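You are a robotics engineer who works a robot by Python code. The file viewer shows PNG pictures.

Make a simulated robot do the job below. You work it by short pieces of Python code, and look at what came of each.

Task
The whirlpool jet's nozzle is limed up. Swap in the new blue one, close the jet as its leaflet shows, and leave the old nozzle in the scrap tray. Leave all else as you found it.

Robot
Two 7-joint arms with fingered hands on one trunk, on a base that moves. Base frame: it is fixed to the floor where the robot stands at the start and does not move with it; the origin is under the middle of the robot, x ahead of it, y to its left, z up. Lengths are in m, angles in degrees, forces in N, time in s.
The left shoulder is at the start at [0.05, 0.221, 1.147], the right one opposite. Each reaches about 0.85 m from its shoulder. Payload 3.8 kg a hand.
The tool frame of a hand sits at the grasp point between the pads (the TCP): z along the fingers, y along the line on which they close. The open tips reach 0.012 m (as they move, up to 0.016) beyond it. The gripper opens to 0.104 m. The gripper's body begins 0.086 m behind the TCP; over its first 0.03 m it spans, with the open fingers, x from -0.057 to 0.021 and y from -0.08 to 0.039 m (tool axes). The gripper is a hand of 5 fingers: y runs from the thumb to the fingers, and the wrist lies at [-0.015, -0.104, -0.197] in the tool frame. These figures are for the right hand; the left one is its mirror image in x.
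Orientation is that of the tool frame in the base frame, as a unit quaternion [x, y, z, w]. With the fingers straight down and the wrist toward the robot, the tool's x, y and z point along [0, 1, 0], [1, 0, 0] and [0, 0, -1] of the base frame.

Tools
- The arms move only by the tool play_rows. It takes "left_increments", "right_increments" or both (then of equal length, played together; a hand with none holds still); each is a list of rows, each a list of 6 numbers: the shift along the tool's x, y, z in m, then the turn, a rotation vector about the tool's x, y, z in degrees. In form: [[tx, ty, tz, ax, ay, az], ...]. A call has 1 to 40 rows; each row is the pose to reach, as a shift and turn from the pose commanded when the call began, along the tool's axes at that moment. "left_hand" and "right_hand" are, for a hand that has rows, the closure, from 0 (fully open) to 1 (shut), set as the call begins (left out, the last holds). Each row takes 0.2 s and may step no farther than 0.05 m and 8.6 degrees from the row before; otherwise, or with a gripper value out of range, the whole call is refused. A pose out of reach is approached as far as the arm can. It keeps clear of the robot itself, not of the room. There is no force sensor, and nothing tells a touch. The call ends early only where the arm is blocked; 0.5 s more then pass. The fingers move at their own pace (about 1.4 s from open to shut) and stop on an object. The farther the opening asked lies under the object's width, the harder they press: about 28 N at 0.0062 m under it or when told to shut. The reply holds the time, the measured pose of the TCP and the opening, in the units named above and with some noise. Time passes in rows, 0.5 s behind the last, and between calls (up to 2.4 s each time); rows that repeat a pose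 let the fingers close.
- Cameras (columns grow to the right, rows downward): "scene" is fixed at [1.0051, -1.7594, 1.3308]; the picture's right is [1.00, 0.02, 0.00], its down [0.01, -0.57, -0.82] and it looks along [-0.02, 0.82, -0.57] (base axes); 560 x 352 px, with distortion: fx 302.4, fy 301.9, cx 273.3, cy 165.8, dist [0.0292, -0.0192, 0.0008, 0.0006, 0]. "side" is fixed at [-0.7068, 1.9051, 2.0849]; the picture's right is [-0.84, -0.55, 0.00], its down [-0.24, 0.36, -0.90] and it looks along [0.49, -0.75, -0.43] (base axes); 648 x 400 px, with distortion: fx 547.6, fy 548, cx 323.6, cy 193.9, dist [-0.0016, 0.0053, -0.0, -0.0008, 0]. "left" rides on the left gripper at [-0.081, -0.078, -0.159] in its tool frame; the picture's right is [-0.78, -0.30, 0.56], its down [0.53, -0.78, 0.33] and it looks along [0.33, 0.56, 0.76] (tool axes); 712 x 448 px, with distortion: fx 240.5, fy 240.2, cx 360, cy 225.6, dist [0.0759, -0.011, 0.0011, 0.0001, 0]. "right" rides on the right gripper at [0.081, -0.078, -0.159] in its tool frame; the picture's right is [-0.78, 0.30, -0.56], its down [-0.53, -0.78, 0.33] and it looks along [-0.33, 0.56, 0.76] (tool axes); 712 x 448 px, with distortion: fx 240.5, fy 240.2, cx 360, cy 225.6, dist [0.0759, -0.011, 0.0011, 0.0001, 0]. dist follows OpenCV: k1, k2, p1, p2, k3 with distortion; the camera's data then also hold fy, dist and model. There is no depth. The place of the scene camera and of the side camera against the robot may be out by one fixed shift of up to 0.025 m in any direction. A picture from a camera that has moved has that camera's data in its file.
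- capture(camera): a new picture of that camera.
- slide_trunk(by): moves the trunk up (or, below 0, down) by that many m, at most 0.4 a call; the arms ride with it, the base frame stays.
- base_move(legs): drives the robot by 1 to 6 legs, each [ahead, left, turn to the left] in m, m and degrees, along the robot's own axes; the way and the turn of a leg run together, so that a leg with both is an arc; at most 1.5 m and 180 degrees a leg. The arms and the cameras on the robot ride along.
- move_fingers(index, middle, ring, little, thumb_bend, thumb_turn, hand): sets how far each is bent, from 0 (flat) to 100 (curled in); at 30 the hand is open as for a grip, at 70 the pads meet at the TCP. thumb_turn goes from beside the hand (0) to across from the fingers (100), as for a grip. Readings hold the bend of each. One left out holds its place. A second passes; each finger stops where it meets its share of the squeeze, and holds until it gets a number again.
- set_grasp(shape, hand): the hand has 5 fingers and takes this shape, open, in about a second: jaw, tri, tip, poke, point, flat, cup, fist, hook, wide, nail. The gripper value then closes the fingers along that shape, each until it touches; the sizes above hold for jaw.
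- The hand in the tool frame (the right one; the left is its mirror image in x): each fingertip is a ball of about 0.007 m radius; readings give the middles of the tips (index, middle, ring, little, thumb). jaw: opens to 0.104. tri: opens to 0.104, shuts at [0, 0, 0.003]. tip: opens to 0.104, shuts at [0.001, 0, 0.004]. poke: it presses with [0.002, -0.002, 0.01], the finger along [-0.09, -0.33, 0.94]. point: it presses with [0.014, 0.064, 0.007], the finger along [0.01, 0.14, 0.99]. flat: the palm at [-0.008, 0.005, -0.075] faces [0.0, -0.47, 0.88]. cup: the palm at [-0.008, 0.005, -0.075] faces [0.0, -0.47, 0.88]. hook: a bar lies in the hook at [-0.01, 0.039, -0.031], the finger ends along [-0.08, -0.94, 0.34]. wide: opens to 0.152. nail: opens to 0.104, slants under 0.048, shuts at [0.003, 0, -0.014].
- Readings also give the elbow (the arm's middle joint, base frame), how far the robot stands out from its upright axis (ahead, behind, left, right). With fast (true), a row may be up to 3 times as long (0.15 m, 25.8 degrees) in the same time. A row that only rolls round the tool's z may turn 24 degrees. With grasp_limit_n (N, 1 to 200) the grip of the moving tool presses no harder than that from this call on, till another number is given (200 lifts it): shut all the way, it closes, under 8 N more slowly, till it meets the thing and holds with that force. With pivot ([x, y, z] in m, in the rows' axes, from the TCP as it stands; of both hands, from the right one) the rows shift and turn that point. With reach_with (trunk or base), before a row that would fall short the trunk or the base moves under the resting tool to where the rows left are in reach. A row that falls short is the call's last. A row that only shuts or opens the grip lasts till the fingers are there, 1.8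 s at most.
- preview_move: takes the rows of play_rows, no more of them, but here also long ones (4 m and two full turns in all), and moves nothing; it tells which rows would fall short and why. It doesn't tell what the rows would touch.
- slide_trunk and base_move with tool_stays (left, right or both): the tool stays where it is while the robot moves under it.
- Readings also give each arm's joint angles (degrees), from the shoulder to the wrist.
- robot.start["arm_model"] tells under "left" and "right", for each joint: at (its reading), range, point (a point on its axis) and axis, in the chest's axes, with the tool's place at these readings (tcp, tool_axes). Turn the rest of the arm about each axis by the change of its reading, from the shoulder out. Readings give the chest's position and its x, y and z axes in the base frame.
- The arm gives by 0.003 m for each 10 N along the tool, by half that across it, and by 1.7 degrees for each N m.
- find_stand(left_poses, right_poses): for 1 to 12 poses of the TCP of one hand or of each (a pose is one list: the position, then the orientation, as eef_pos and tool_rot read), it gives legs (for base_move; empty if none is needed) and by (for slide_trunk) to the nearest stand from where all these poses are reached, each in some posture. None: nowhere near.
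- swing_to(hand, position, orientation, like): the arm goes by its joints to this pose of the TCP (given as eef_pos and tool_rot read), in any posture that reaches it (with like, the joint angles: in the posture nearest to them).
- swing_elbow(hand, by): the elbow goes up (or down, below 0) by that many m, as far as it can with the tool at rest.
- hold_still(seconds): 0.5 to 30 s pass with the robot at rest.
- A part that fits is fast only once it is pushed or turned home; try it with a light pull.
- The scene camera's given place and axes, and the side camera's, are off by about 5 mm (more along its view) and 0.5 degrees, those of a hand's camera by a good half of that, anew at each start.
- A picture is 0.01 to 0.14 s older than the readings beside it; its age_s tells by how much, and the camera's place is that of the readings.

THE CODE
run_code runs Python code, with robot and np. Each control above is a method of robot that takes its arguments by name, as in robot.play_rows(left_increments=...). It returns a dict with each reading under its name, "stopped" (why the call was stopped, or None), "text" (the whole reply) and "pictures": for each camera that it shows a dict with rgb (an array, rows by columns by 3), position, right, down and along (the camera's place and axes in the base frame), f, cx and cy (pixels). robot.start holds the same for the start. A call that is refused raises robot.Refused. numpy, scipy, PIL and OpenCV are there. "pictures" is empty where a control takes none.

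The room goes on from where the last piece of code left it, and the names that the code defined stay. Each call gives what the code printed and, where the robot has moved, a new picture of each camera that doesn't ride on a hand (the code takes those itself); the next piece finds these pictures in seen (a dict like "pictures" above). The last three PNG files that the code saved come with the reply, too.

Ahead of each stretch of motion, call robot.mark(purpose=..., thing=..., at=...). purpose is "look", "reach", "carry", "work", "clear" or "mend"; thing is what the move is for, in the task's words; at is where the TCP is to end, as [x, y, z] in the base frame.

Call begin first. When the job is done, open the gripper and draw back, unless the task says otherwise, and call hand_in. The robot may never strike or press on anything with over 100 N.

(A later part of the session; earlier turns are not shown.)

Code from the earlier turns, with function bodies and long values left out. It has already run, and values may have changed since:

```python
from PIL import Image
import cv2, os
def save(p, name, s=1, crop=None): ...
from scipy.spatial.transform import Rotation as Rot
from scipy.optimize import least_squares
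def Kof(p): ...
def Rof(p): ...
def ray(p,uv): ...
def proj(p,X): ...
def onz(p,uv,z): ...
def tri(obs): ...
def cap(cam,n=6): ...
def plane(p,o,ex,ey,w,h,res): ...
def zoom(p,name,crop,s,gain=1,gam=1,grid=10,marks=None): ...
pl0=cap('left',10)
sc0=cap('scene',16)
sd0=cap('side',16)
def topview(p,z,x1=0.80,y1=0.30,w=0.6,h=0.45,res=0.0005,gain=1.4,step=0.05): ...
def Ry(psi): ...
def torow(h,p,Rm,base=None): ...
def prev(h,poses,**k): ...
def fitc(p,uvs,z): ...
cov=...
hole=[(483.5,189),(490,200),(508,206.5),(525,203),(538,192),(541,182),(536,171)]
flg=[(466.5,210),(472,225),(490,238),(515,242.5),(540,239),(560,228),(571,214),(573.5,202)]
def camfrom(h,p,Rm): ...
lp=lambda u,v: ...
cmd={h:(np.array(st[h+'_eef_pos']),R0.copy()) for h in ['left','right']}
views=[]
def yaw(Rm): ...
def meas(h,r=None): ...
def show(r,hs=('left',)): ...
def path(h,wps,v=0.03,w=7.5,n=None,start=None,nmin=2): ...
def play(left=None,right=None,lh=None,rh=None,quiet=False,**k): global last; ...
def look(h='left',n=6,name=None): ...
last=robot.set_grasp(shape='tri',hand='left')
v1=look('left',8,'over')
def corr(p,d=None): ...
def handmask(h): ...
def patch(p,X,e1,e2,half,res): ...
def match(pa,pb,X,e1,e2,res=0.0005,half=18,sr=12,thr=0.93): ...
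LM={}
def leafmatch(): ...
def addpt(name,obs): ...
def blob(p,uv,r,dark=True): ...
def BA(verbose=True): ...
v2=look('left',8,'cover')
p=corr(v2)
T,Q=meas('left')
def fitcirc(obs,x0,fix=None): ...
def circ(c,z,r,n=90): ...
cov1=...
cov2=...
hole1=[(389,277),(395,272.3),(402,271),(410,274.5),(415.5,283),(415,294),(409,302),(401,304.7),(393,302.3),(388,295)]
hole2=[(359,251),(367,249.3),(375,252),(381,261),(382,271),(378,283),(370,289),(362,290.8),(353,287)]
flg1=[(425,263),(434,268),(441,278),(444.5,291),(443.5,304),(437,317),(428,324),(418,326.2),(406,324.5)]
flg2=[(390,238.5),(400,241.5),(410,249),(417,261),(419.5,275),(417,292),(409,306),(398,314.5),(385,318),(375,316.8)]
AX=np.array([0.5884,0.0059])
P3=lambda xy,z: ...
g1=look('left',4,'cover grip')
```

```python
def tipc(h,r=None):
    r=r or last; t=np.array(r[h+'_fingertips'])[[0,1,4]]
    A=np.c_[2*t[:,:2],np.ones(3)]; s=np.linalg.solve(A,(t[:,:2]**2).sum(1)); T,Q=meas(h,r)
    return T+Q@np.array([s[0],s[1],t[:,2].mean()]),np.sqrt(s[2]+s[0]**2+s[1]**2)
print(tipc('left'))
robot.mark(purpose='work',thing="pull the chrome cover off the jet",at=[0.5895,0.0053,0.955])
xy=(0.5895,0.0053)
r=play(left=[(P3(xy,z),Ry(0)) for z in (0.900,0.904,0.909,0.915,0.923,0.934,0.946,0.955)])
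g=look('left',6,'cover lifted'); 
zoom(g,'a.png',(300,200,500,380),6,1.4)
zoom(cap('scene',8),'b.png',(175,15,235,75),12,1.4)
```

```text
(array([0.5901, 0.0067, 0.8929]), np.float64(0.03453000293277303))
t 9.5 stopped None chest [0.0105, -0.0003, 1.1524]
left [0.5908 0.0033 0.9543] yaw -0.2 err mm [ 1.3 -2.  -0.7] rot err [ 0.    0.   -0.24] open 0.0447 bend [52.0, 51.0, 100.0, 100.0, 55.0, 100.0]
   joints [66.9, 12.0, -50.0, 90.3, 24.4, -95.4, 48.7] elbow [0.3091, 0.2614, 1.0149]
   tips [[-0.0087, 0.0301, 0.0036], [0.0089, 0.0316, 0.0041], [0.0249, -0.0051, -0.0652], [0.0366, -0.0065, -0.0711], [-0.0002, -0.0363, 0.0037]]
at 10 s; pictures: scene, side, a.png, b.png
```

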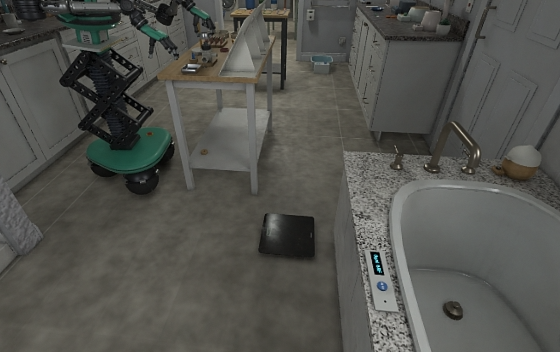

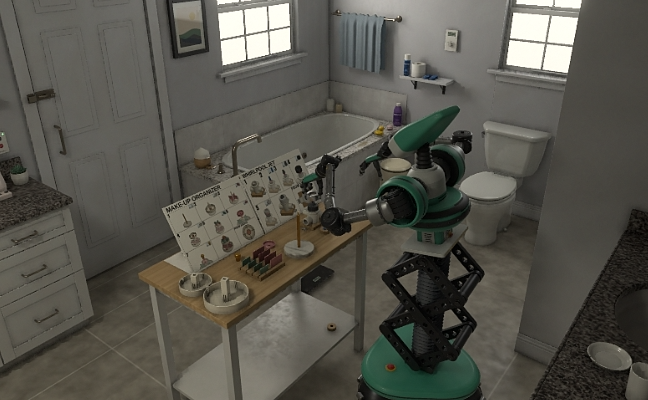

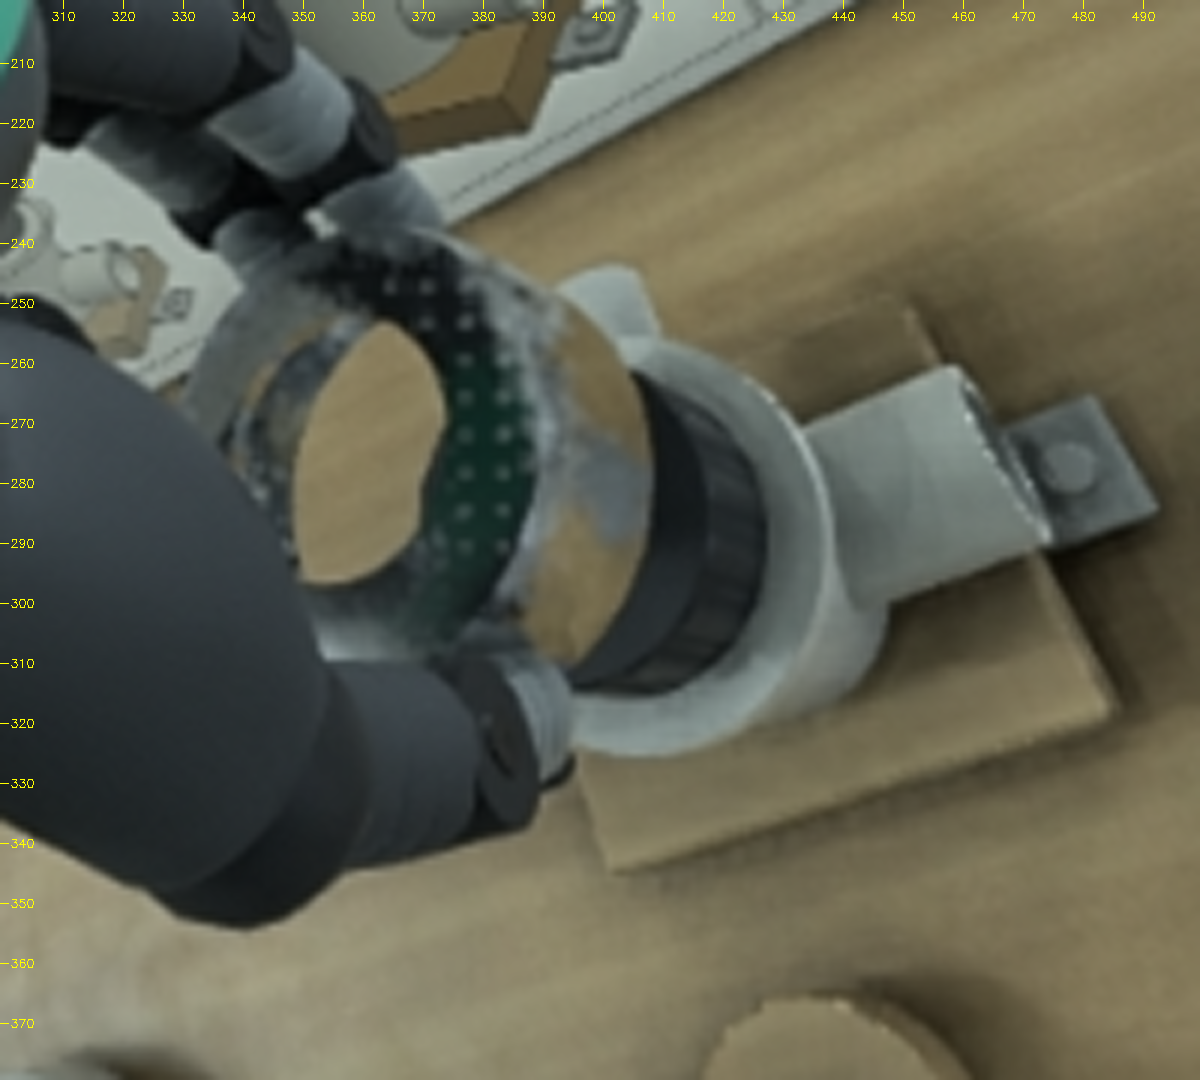

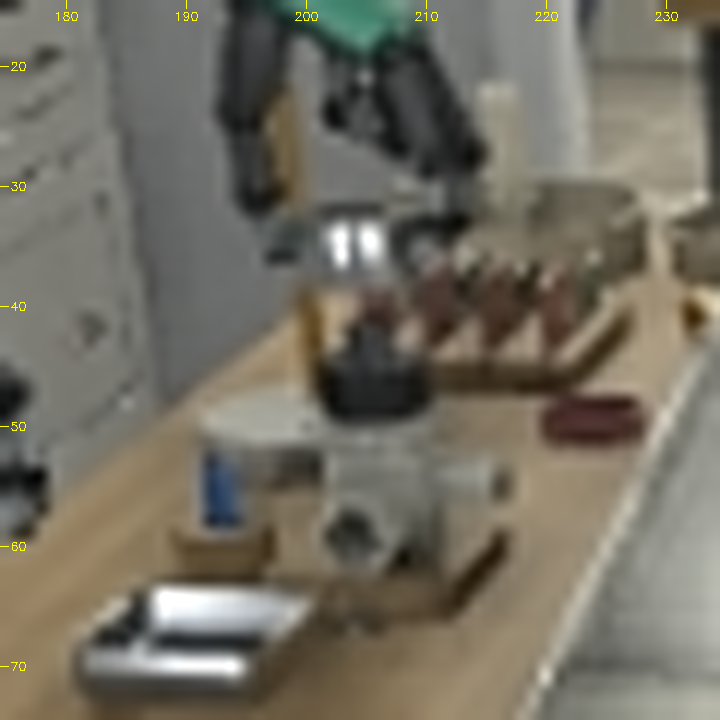

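```python
addpt('t_nr',{5:(492.5,284)}); addpt('t_fr',{5:(481.3,265.3)}); addpt('b_nr',{5:(483.5,318)}); addpt('b_nl',{5:(401.3,344.7)})
leafmatch(); BA()
def tpatch(p,z,x0,x1,y0,y1,res=0.0007):
    q=corr(p); gx,gy=np.meshgrid(np.arange(x0,x1,res),np.arange(y0,y1,res))
    uv=proj(q,np.c_[gx.ravel(),gy.ravel(),np.full(gx.size,z)]).reshape(*gx.shape,2).astype(np.float32)
    ok=(uv[...,0]>2)&(uv[...,0]<709)&(uv[...,1]>2)&(uv[...,1]<445)
    a=np.log(np.maximum(cv2.remap(p['f32'].mean(2).astype(np.float32),uv[...,0],uv[...,1],cv2.INTER_CUBIC,borderMode=cv2.BORDER_REPLICATE),1))
    a=cv2.GaussianBlur(a,(0,0),1.5)-cv2.GaussianBlur(a,(0,0),7)
    return a,cv2.erode(ok.astype(np.uint8),np.ones((15,15),np.uint8))>0
for reg in [(0.44,0.52,-0.06,0.0),(0.60,0.675,-0.18,-0.08),(0.42,0.47,-0.15,-0.02)]:
  for i,j in [(0,2),(0,3),(2,3),(2,5),(3,5)]:
    zs=np.arange(0.785,0.815,0.0005); sc=[]
    for z in zs:
        a,m1=tpatch(views[i],z,*reg); b,m2=tpatch(views[j],z,*reg); m=m1&m2
        sc.append(np.corrcoef(a[m],b[m])[0,1] if m.sum()>500 else 0)
    print(reg,i,j,round(zs[np.argmax(sc)],4),round(max(sc),3),round(min(sc),3))
print('table corners',onz(sc0,(156.5,74),0.8),onz(sc0,(257.3,78.5),0.8), onz(sd0,(227.5,323.5),0.8), onz(sd0,(369,217.5),0.8))
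```

```text
leaf landmarks 154
rms 0.22589271683497913 med 0.09066154659758278
left [-2.1  -0.23  2.18] [-0.23 -0.32 -0.67] sd [1.14 0.77 1.5 ] [0.1  0.09 0.11]
right [ 0.12 -0.94  2.29] [ 0.07 -0.01 -0.22] sd [1.53 1.44 1.83] [0.23 0.22 0.21]
noz [0.4986 0.04   0.8482] [0.5 0.5 2.1]
eye [0.5873 0.006  0.9202] [0.6 0.5 2. ]
b_nr [ 0.5419 -0.0388  0.8182] [0.5 0.5 2.2]
b_nl [0.5509 0.0584 0.8199] [0.6 0.6 2.6]
t_nr [ 0.5695 -0.0641  0.8035] [0.6 0.5 2.1]
t_fr [ 0.5922 -0.0662  0.8047] [0.7 0.6 2.3]
t_nl [0.5819 0.0782 0.8063] [1.7 1.1 5.6]
(0.44, 0.52, -0.06, 0.0) 0 2 0.7985 0.943 0.802
(0.44, 0.52, -0.06, 0.0) 0 3 0.8 0.893 0.58
(0.44, 0.52, -0.06, 0.0) 2 3 0.801 0.937 0.575
(0.44, 0.52, -0.06, 0.0) 2 5 0.8005 0.958 0.671
(0.44, 0.52, -0.06, 0.0) 3 5 0.8145 0.937 0.913
(0.6, 0.675, -0.18, -0.08) 0 2 0.7995 0.864 0.787
(0.6, 0.675, -0.18, -0.08) 0 3 0.7965 0.918 0.79
(0.6, 0.675, -0.18, -0.08) 2 3 0.7935 0.926 0.845
(0.6, 0.675, -0.18, -0.08) 2 5 0.801 0.94 0.732
(0.6, 0.675, -0.18, -0.08) 3 5 0.806 0.922 0.686
(0.42, 0.47, -0.15, -0.02) 0 2 0.785 0 0
(0.42, 0.47, -0.15, -0.02) 0 3 0.785 0 0
(0.42, 0.47, -0.15, -0.02) 2 3 0.805 0.964 0.642
(0.42, 0.47, -0.15, -0.02) 2 5 0.8005 0.981 0.771
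(0.42, 0.47, -0.15, -0.02) 3 5 0.8145 0.964 0.916
table corners [ 0.3355 -0.1326  0.8   ] [ 0.8873 -0.1905  0.8   ] [0.4572 0.7635 0.8   ] [ 0.4233 -0.2361  0.8   ]
at 10 s; pictures: none, as the robot has not moved
```

```python
ims=[topview(corr(views[i]),0.800,x1=0.72,y1=0.3,w=0.55,h=0.45,res=0.0008,gain=1.6) for i in (2,5)]
Image.fromarray(np.concatenate(ims,1)).save('a.png')
# shift of the side camera from known points
known=[((0.4986,0.04,0.8482),(324.3,222.3)),((0.5873,0.006,0.9202),(313,203)),(lp(40,138),None)]
for X,uv in known[:2]: print(proj(sd0,X),uv)
q=dict(sd0); q['position']=np.array(sd0['position'])+np.array([0,0,-0.022])
print(proj(q,known[0][0]),proj(q,known[1][0]))
Image.fromarray(topview(q,0.8,x1=0.95,y1=0.85,w=1.2,h=0.7,res=0.001,gain=1.3,step=0.1)).save('b.png')
```

```text
[[326.2214 227.6097]] (324.3, 222.3)
[[314.3575 206.2126]] (313, 203)
[[326.2318 223.4347]] [[314.3234 202.0205]]
at 10 s; pictures: a.png, b.png
```

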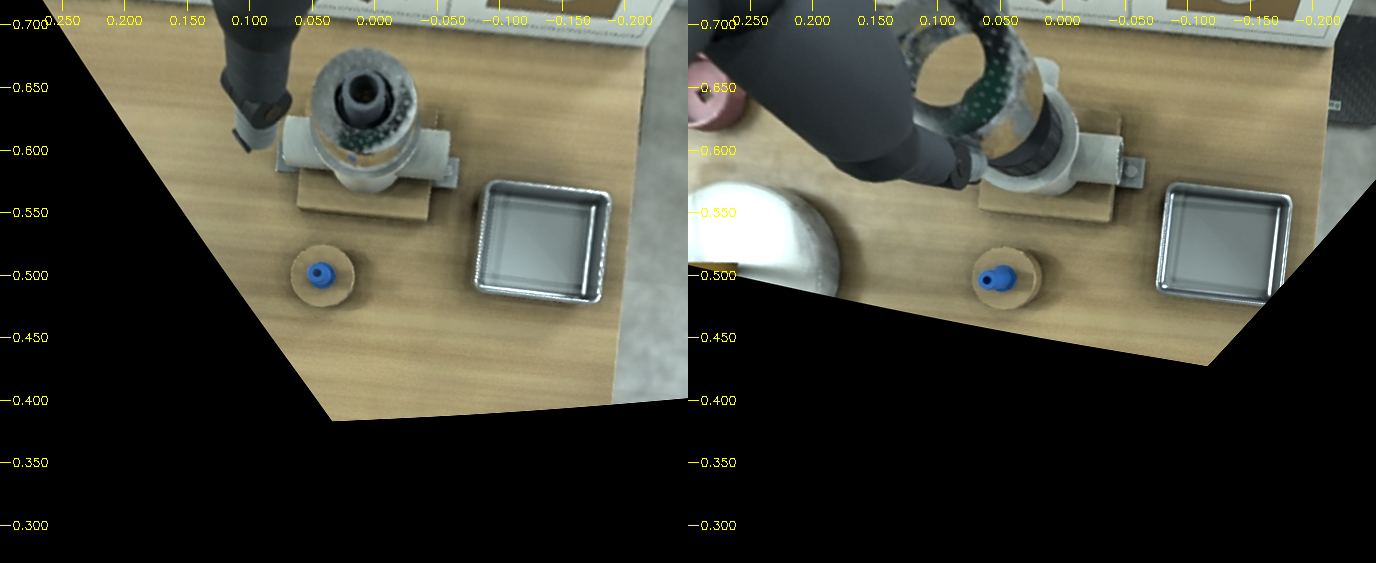

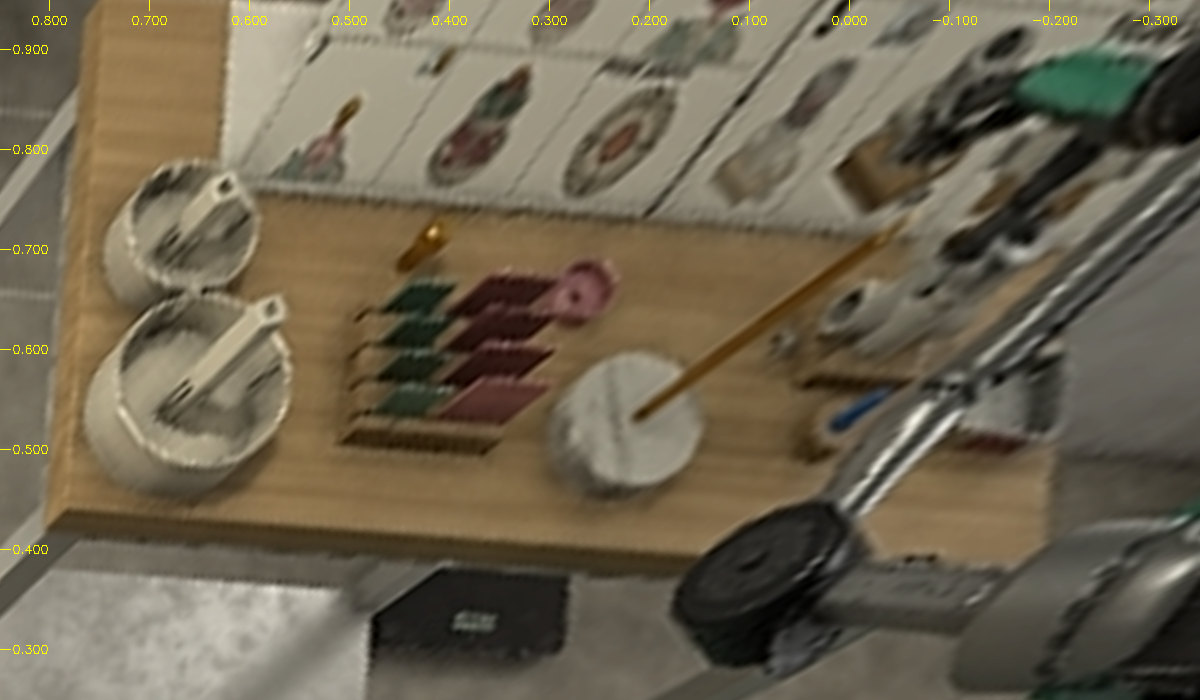

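```python
A_=np.array([0.445,0.115])
ps=path('left',[((0.52,0.065,0.935),0),(P3(A_,0.85),0),(P3(A_,0.826),0)],v=0.03)+[(P3(A_,0.821),Ry(0)),(P3(A_,0.8185),Ry(0))]
print(prev('left',ps))
robot.mark(purpose='carry',thing="the chrome cover, to the table",at=[0.445,0.115,0.8185])
r=play(left=ps)
g=look('left',6,'cover down'); 
zoom(g,'a.png',(0,0,712,448),2,1.4,grid=50)
zoom(g,'b.png',(300,200,480,360),6,1.4)
```

```text
every row is in reach
left fingertips at the last pose, as now bent (base frame): [[0.476, 0.105, 0.815], [0.478, 0.123, 0.815], [0.441, 0.139, 0.885], [0.44, 0.151, 0.89], [0.41, 0.114, 0.816]]
t 12.2 stopped None chest [0.0107, -0.0002, 1.1516]
left [0.4455 0.1134 0.8175] yaw -0.2 err mm [ 0.5 -1.6 -1. ] rot err [ 0.08  0.08 -0.24] open 0.0438 bend [52.0, 51.0, 100.0, 100.0, 55.0, 100.0]
   joints [33.9, 42.4, -48.7, 126.9, 17.1, -86.1, 58.0] elbow [0.1708, 0.402, 0.9453]
   tips [[-0.0087, 0.0301, 0.0036], [0.0089, 0.0316, 0.0041], [0.0247, -0.0035, -0.0654], [0.0366, -0.0065, -0.0711], [-0.0007, -0.0359, 0.0036]]
at 12 s; pictures: scene, side, a.png, b.png
```

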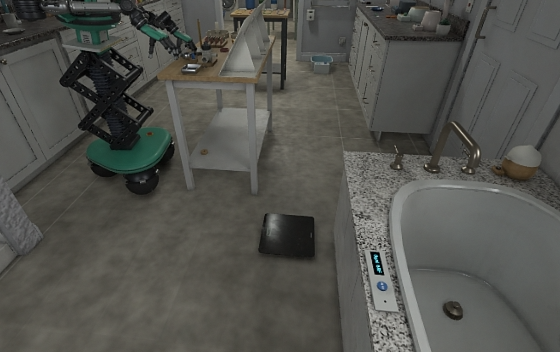

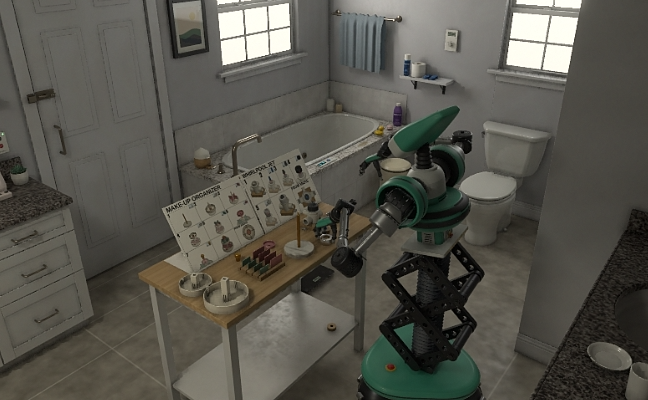

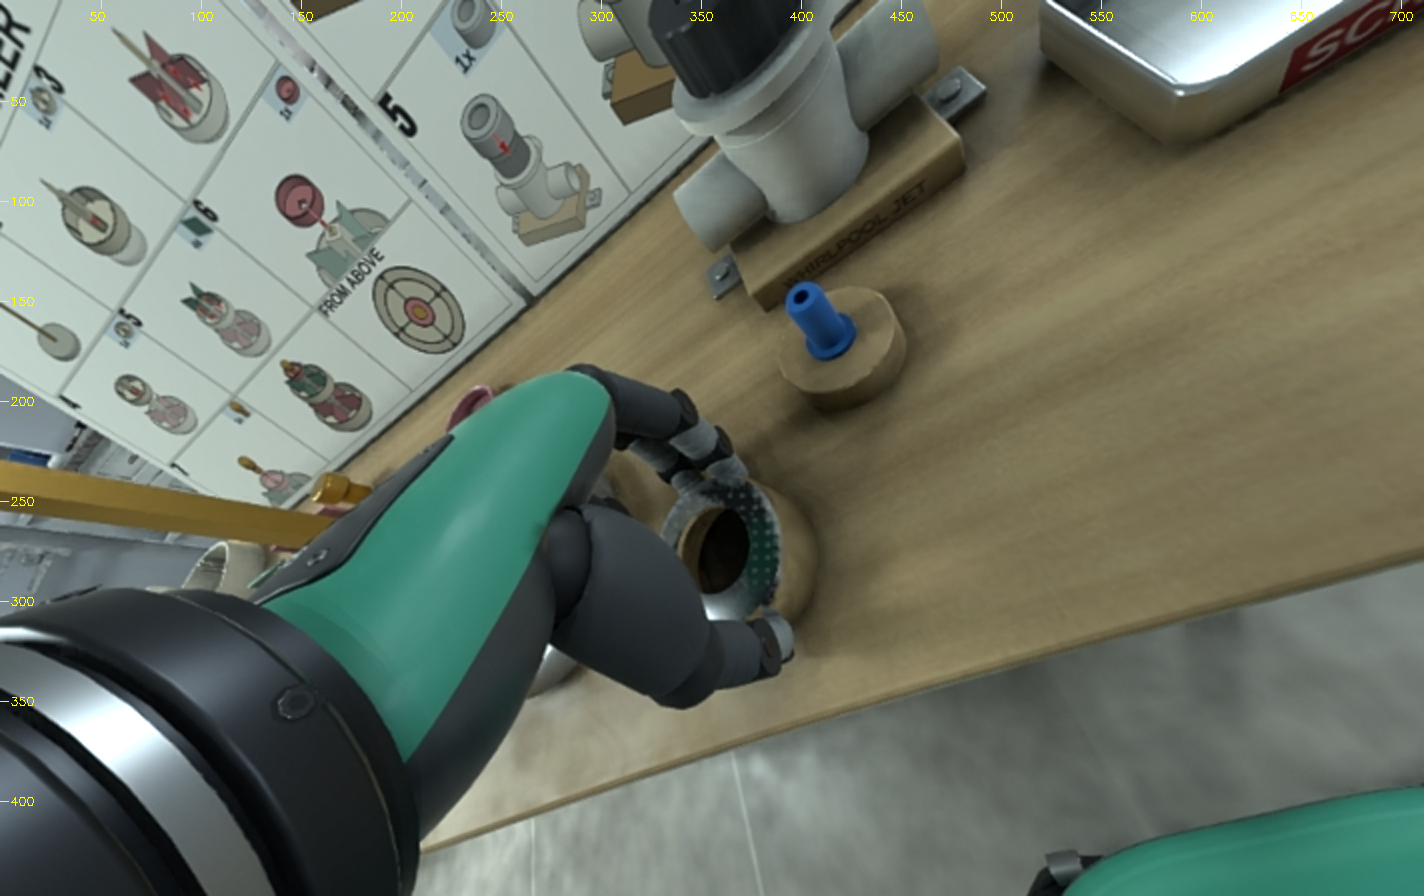

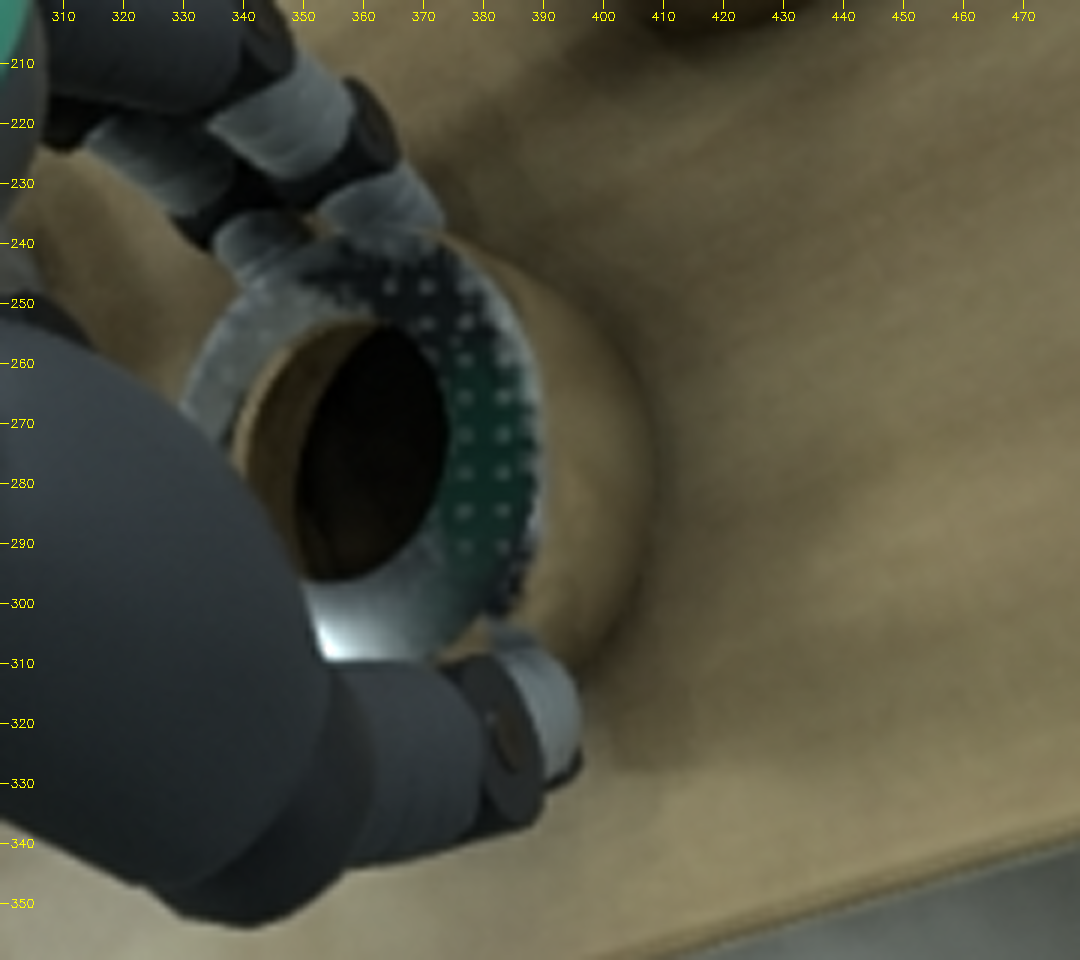

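```python
v6=views[6]
zoom(v6,'a.png',(325,0,505,110),8,1.5,0.8)
zoom(v6,'b.png',(335,110,465,215),10,1.5)
```

```text
at 12 s; pictures: a.png, b.png
```

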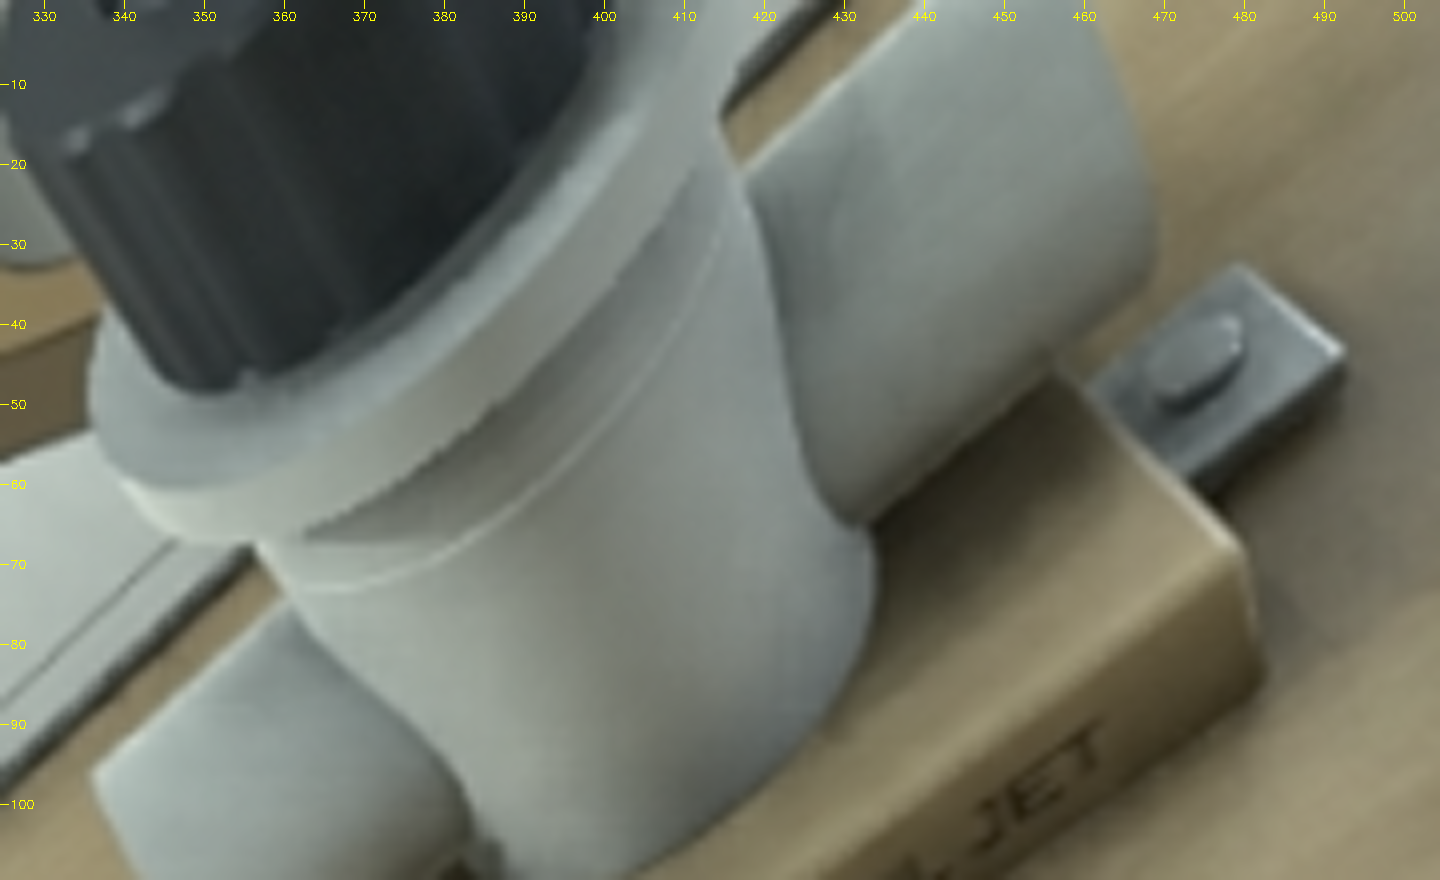

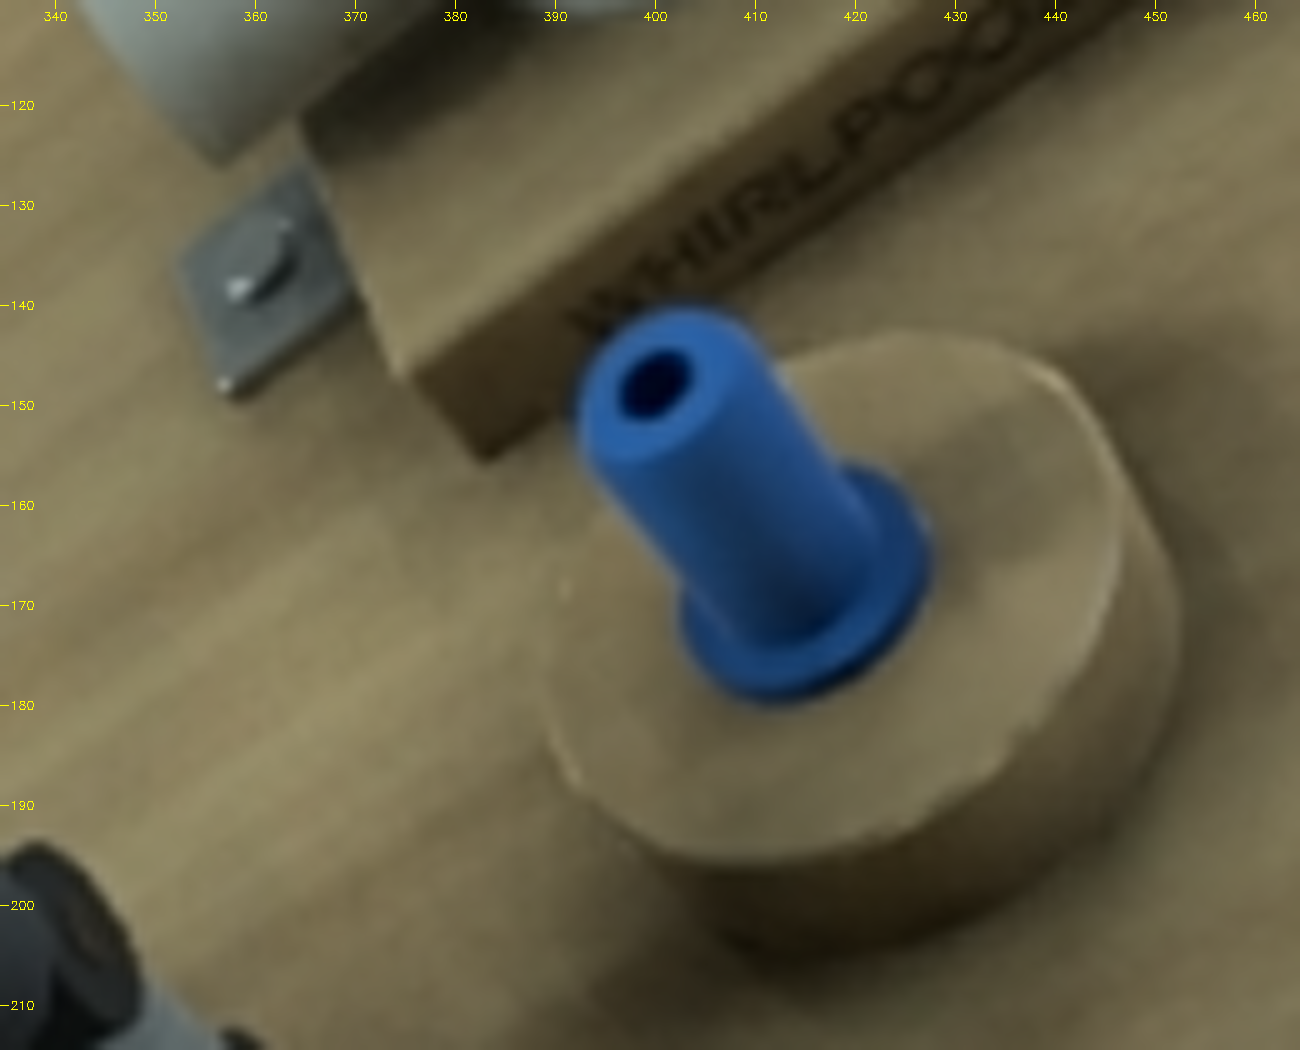

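```python
addpt('noz',{6:(400.1,147.9)}); addpt('t_nr',{6:(492.7,43.5)}); addpt('t_fr',{6:(479.5,32.3)}); addpt('b_nr',{6:(479.5,68)}); addpt('b_nl',{6:(374,147.5)}); addpt('t_nl',{6:(356.7,148.7)})
leafmatch(); e=BA()
print('cover',fitcirc([(pl0,cov),(v1,cov1),(v2,cov2)],[.588,.006,.905,.028]))
print('hole',fitcirc([(pl0,hole),(v1,hole1),(v2,hole2)],[.588,.006,.905,.016]))
flg6=[(335.5,48),(338,56),(346,60.3),(356,60),(370,53),(385,40),(397,26),(405,13)]
flg5=[(412,256.7),(423,261.5),(432,271),(437,285),(436.5,300),(430,313),(419,322),(406,325.5),(397,324.5)]
x,_=fitcirc([(pl0,flg),(v1,flg1),(v2,flg2),(views[5],flg5),(v6,flg6)],[.588,.006,.88,.033]); print('flange',x,_)
rb6=[(346,47),(351,48.7),(362,46),(372,40),(382,31),(391,20),(398,8)]
rb5=[(415,266),(422,273),(427,284),(426.5,297),(420,308),(411,314.5),(402,315.5)]
print('ring bottom',fitcirc([(views[5],rb5),(v6,rb6)],[.588,.006,.88,.024],fix=[x[0],x[1],None,None]))
rt6=[(333,18),(340,15.5),(346,10),(353,6)]
print('ring top',fitcirc([(v6,rt6)],[.588,.006,.90,.024],fix=[x[0],x[1],None,0.0243]))
N=LM[('P','noz')]['X']
for nm,pp in [('holder bottom',[(406,203),(414,205.7),(425,204),(437,198.5),(447,188),(452.5,175)]),('holder top',[(400,194),(410,195.7),(422,193.5),(435,186),(443,175),(446.5,162),(441,148.5),(427,142.5)])]:
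    print(nm,fitcirc([(v6,pp)],[0,0,.81,.024],fix=[N[0],N[1],None,None]))
print('base bottom', [ (z,onz(corr(v6),(383,156),z),onz(corr(v6),(483,85),z)) for z in (0.798,0.80,0.802)])
```

```text
leaf landmarks 181
rms 0.25442806514590316 med 0.09590673167319134
left [-2.17 -0.09  2.72] [-0.21 -0.33 -0.41] sd [1.12 0.75 1.49] [0.07 0.09 0.08]
right [ 0.26 -1.23  2.38] [ 0.03 -0.09 -0.17] sd [1.51 1.4  1.83] [0.23 0.21 0.2 ]
noz [0.4987 0.0392 0.8482] [0.5 0.5 2. ]
eye [0.5875 0.006  0.9199] [0.6 0.5 2. ]
b_nr [ 0.5423 -0.0393  0.8182] [0.5 0.5 2. ]
b_nl [0.5516 0.0589 0.8172] [0.6 0.5 2. ]
t_nr [ 0.57   -0.0644  0.804 ] [0.5 0.5 2. ]
t_fr [ 0.5928 -0.0663  0.8043] [0.6 0.5 2. ]
t_nl [0.582  0.0779 0.805 ] [0.7 0.6 2.1]
cover (array([0.5876, 0.0063, 0.9074, 0.0285]), np.float64(0.56))
hole (array([0.588 , 0.0061, 0.9079, 0.0162]), np.float64(0.51))
flange [0.5875 0.006  0.88   0.034 ] 0.72
ring bottom (array([0.5875, 0.006 , 0.8811, 0.0249]), np.float64(0.48))
ring top (array([0.5875, 0.006 , 0.9032, 0.0243]), np.float64(0.71))
holder bottom (array([0.4987, 0.0392, 0.8032, 0.0244]), np.float64(0.25))
holder top (array([0.4987, 0.0392, 0.819 , 0.024 ]), np.float64(0.73))
base bottom [(0.798, array([0.5548, 0.0578, 0.798 ]), array([ 0.5455, -0.0412,  0.798 ])), (0.8, array([0.5527, 0.0576, 0.8   ]), array([ 0.5435, -0.0404,  0.8   ])), (0.802, array([0.5506, 0.0573, 0.802 ]), array([ 0.5416, -0.0395,  0.802 ]))]
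at 12 s; pictures: none, as the robot has not moved
```

```python
cover_pose=meas('left'); cover_tipc=tipc('left'); print(cover_tipc)
AX=np.array([0.5882,0.0061])
def sync(h):
    p,Q=meas(h); cmd[h]=(p,Ry(yaw(Q)))
sync('left')
hold=cmd['left']
ps1=[hold]+path('left',[(P3(A_,0.855),-2),((0.50,0.073,0.935),-35),((0.575,0.016,0.945),-68),(P3(AX,0.925),-75),(P3(AX,0.8965),-75)],v=0.03)
print(len(ps1),prev('left',ps1))
robot.mark(purpose='clear',thing="the chrome cover",at=[0.445,0.115,0.8185])
r=play(left=[hold],lh=0.27,quiet=True)
robot.mark(purpose='reach',thing="the jet's black ring",at=[0.5882,0.0061,0.8965])
r=play(left=ps1[1:])
g=look('left',6,'ring -75'); 
zoom(g,'a.png',(0,0,712,448),2,1.4,grid=50)
zoom(g,'b.png',(320,205,470,355),8,1.6,0.8)
```

```text
(array([0.4435, 0.1163, 0.8137]), np.float64(0.0341112401024282))
16 every row is in reach
left fingertips at the last pose, as now bent (base frame): [[0.588, -0.024, 0.894], [0.606, -0.021, 0.894], [0.612, 0.018, 0.963], [0.623, 0.023, 0.969], [0.579, 0.042, 0.895]]
t 17.3 stopped None chest [0.0106, -0.0002, 1.1523]
left [0.5893 0.0079 0.8969] yaw -74.8 err mm [1.1 1.8 0.4] rot err [0.08 0.24 0.17] open 0.078 bend [41.0, 40.0, 95.0, 96.0, 40.0, 99.0]
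   joints [66.9, 16.5, -46.6, 71.0, 71.6, -77.6, -37.5] elbow [0.3082, 0.2849, 1.0173]
   tips [[-0.0078, 0.045, 0.0045], [0.0092, 0.0459, 0.0046], [0.025, -0.0074, -0.055], [0.0375, -0.0078, -0.0615], [0.0009, -0.0451, 0.0041]]
at 17 s; pictures: scene, side, a.png, b.png
```

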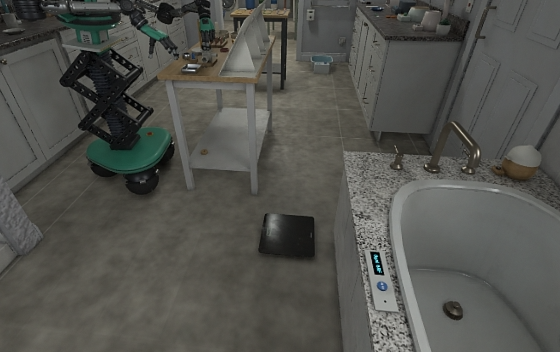

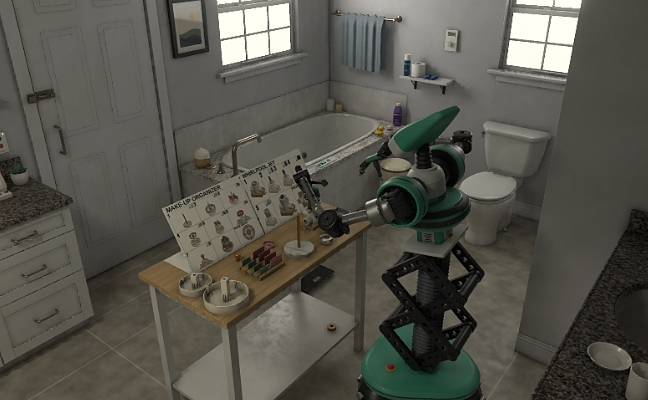

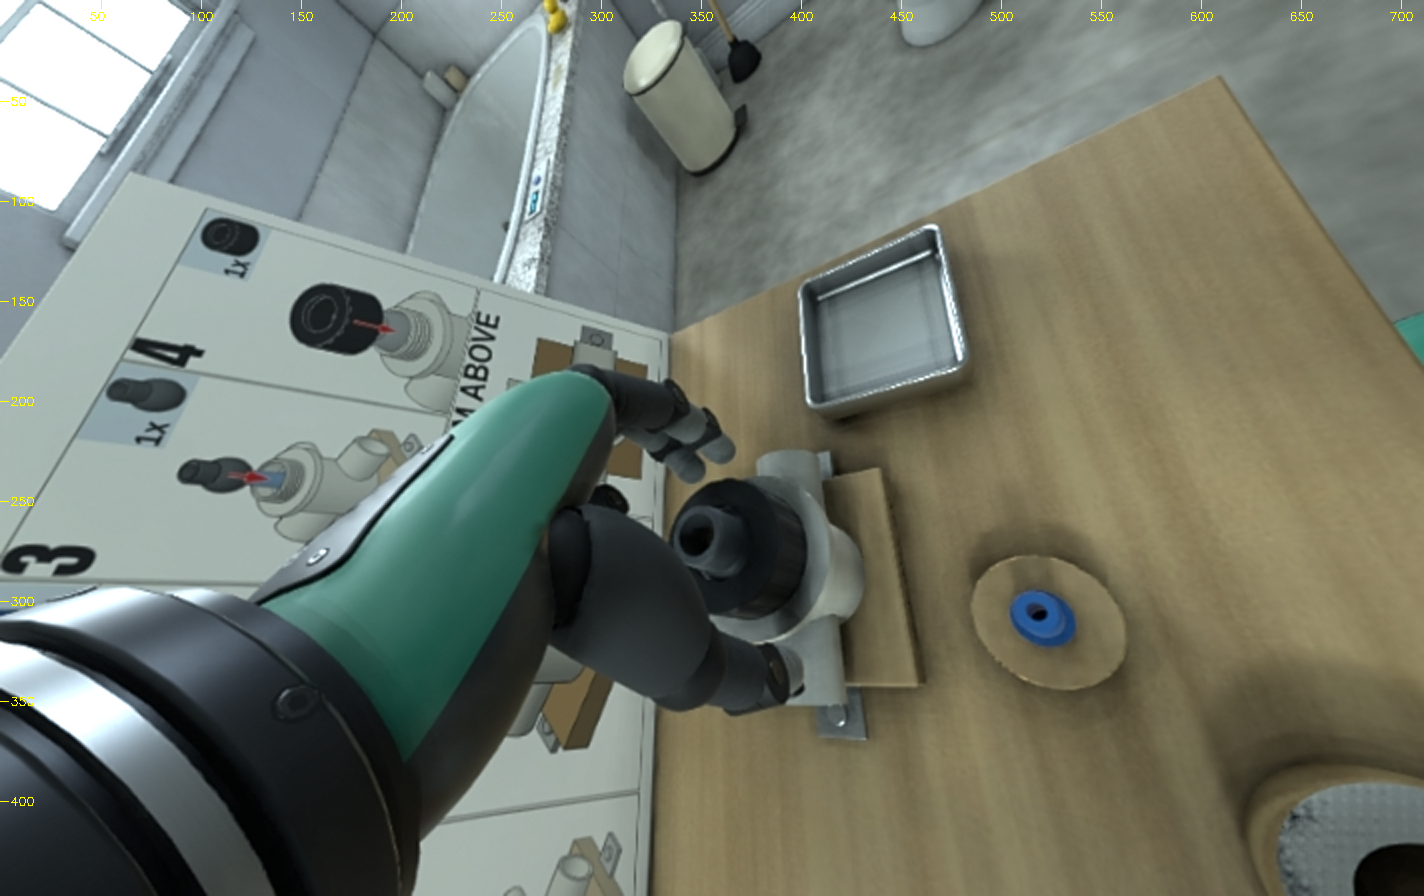

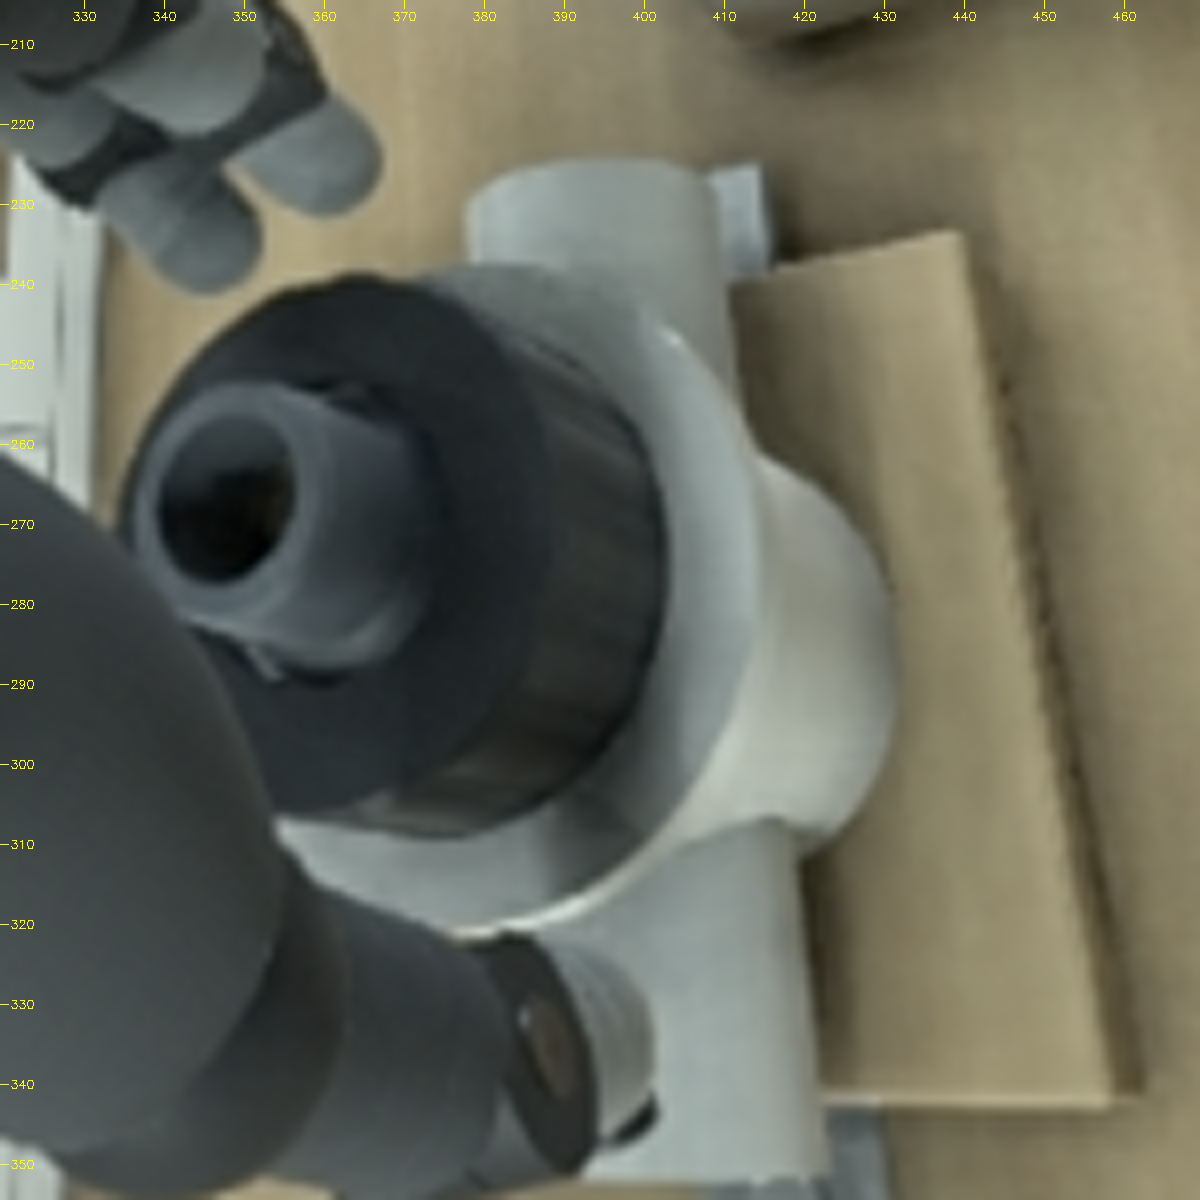

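```python
# go back to the exactly tracked commanded pose
y0=yaw(hold[1]); d=cmd['left'][0]-hold[0]
cmd['left']=(P3(A_,0.8185)+Rot.from_euler('z',-y0,degrees=True).apply(d),Ry(-75-y0)); print(cmd['left'][0],yaw(cmd['left'][1]))
v7=views[7]
zoom(v7,'a.png',(400,270,570,380),8,1.3)
addpt('eye',{7:(348,266.8)}); addpt('b_nr',{7:(439.3,233.3)}); addpt('b_nl',{7:(458.5,343)}); addpt('t_nr',{7:(414.3,225)})
print(proj(corr(v7),N))
leafmatch(); e=BA()
p=corr(v7); T,Q=meas('left')
print(proj(p,T+np.array(last['left_fingertips'])@Q.T), 'seen (360.2,224.5),(345.3,234.5)')
```

```text
[0.5882 0.0083 0.8975] -74.7571072935345
[[519.2359 301.6768]]
leaf landmarks 199
rms 0.26394694195568513 med 0.09610665621030043
left [-2.36 -0.99  4.14] [-0.19 -0.32 -0.45] sd [1.07 0.69 1.45] [0.07 0.06 0.07]
right [ 0.4  -1.45  3.35] [ 0.09 -0.07 -0.28] sd [1.5  1.38 1.8 ] [0.22 0.2  0.19]
noz [0.5002 0.0393 0.8474] [0.3 0.3 1.9]
eye [0.5892 0.0061 0.9189] [0.4 0.3 2. ]
b_nr [ 0.5438 -0.0391  0.8173] [0.3 0.3 2. ]
b_nl [0.5531 0.0593 0.8162] [0.4 0.3 2. ]
t_nr [ 0.5715 -0.0643  0.803 ] [0.4 0.3 1.9]
t_fr [ 0.5944 -0.0662  0.8032] [0.4 0.3 2. ]
t_nl [0.5836 0.0781 0.8041] [0.6 0.4 2.1]
[[358.5505 225.5372]
 [343.9009 234.9194]
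 [288.3917 288.4409]
 [265.6853 297.4197]
 [388.332  335.3495]] seen (360.2,224.5),(345.3,234.5)
at 17 s; pictures: a.png
```

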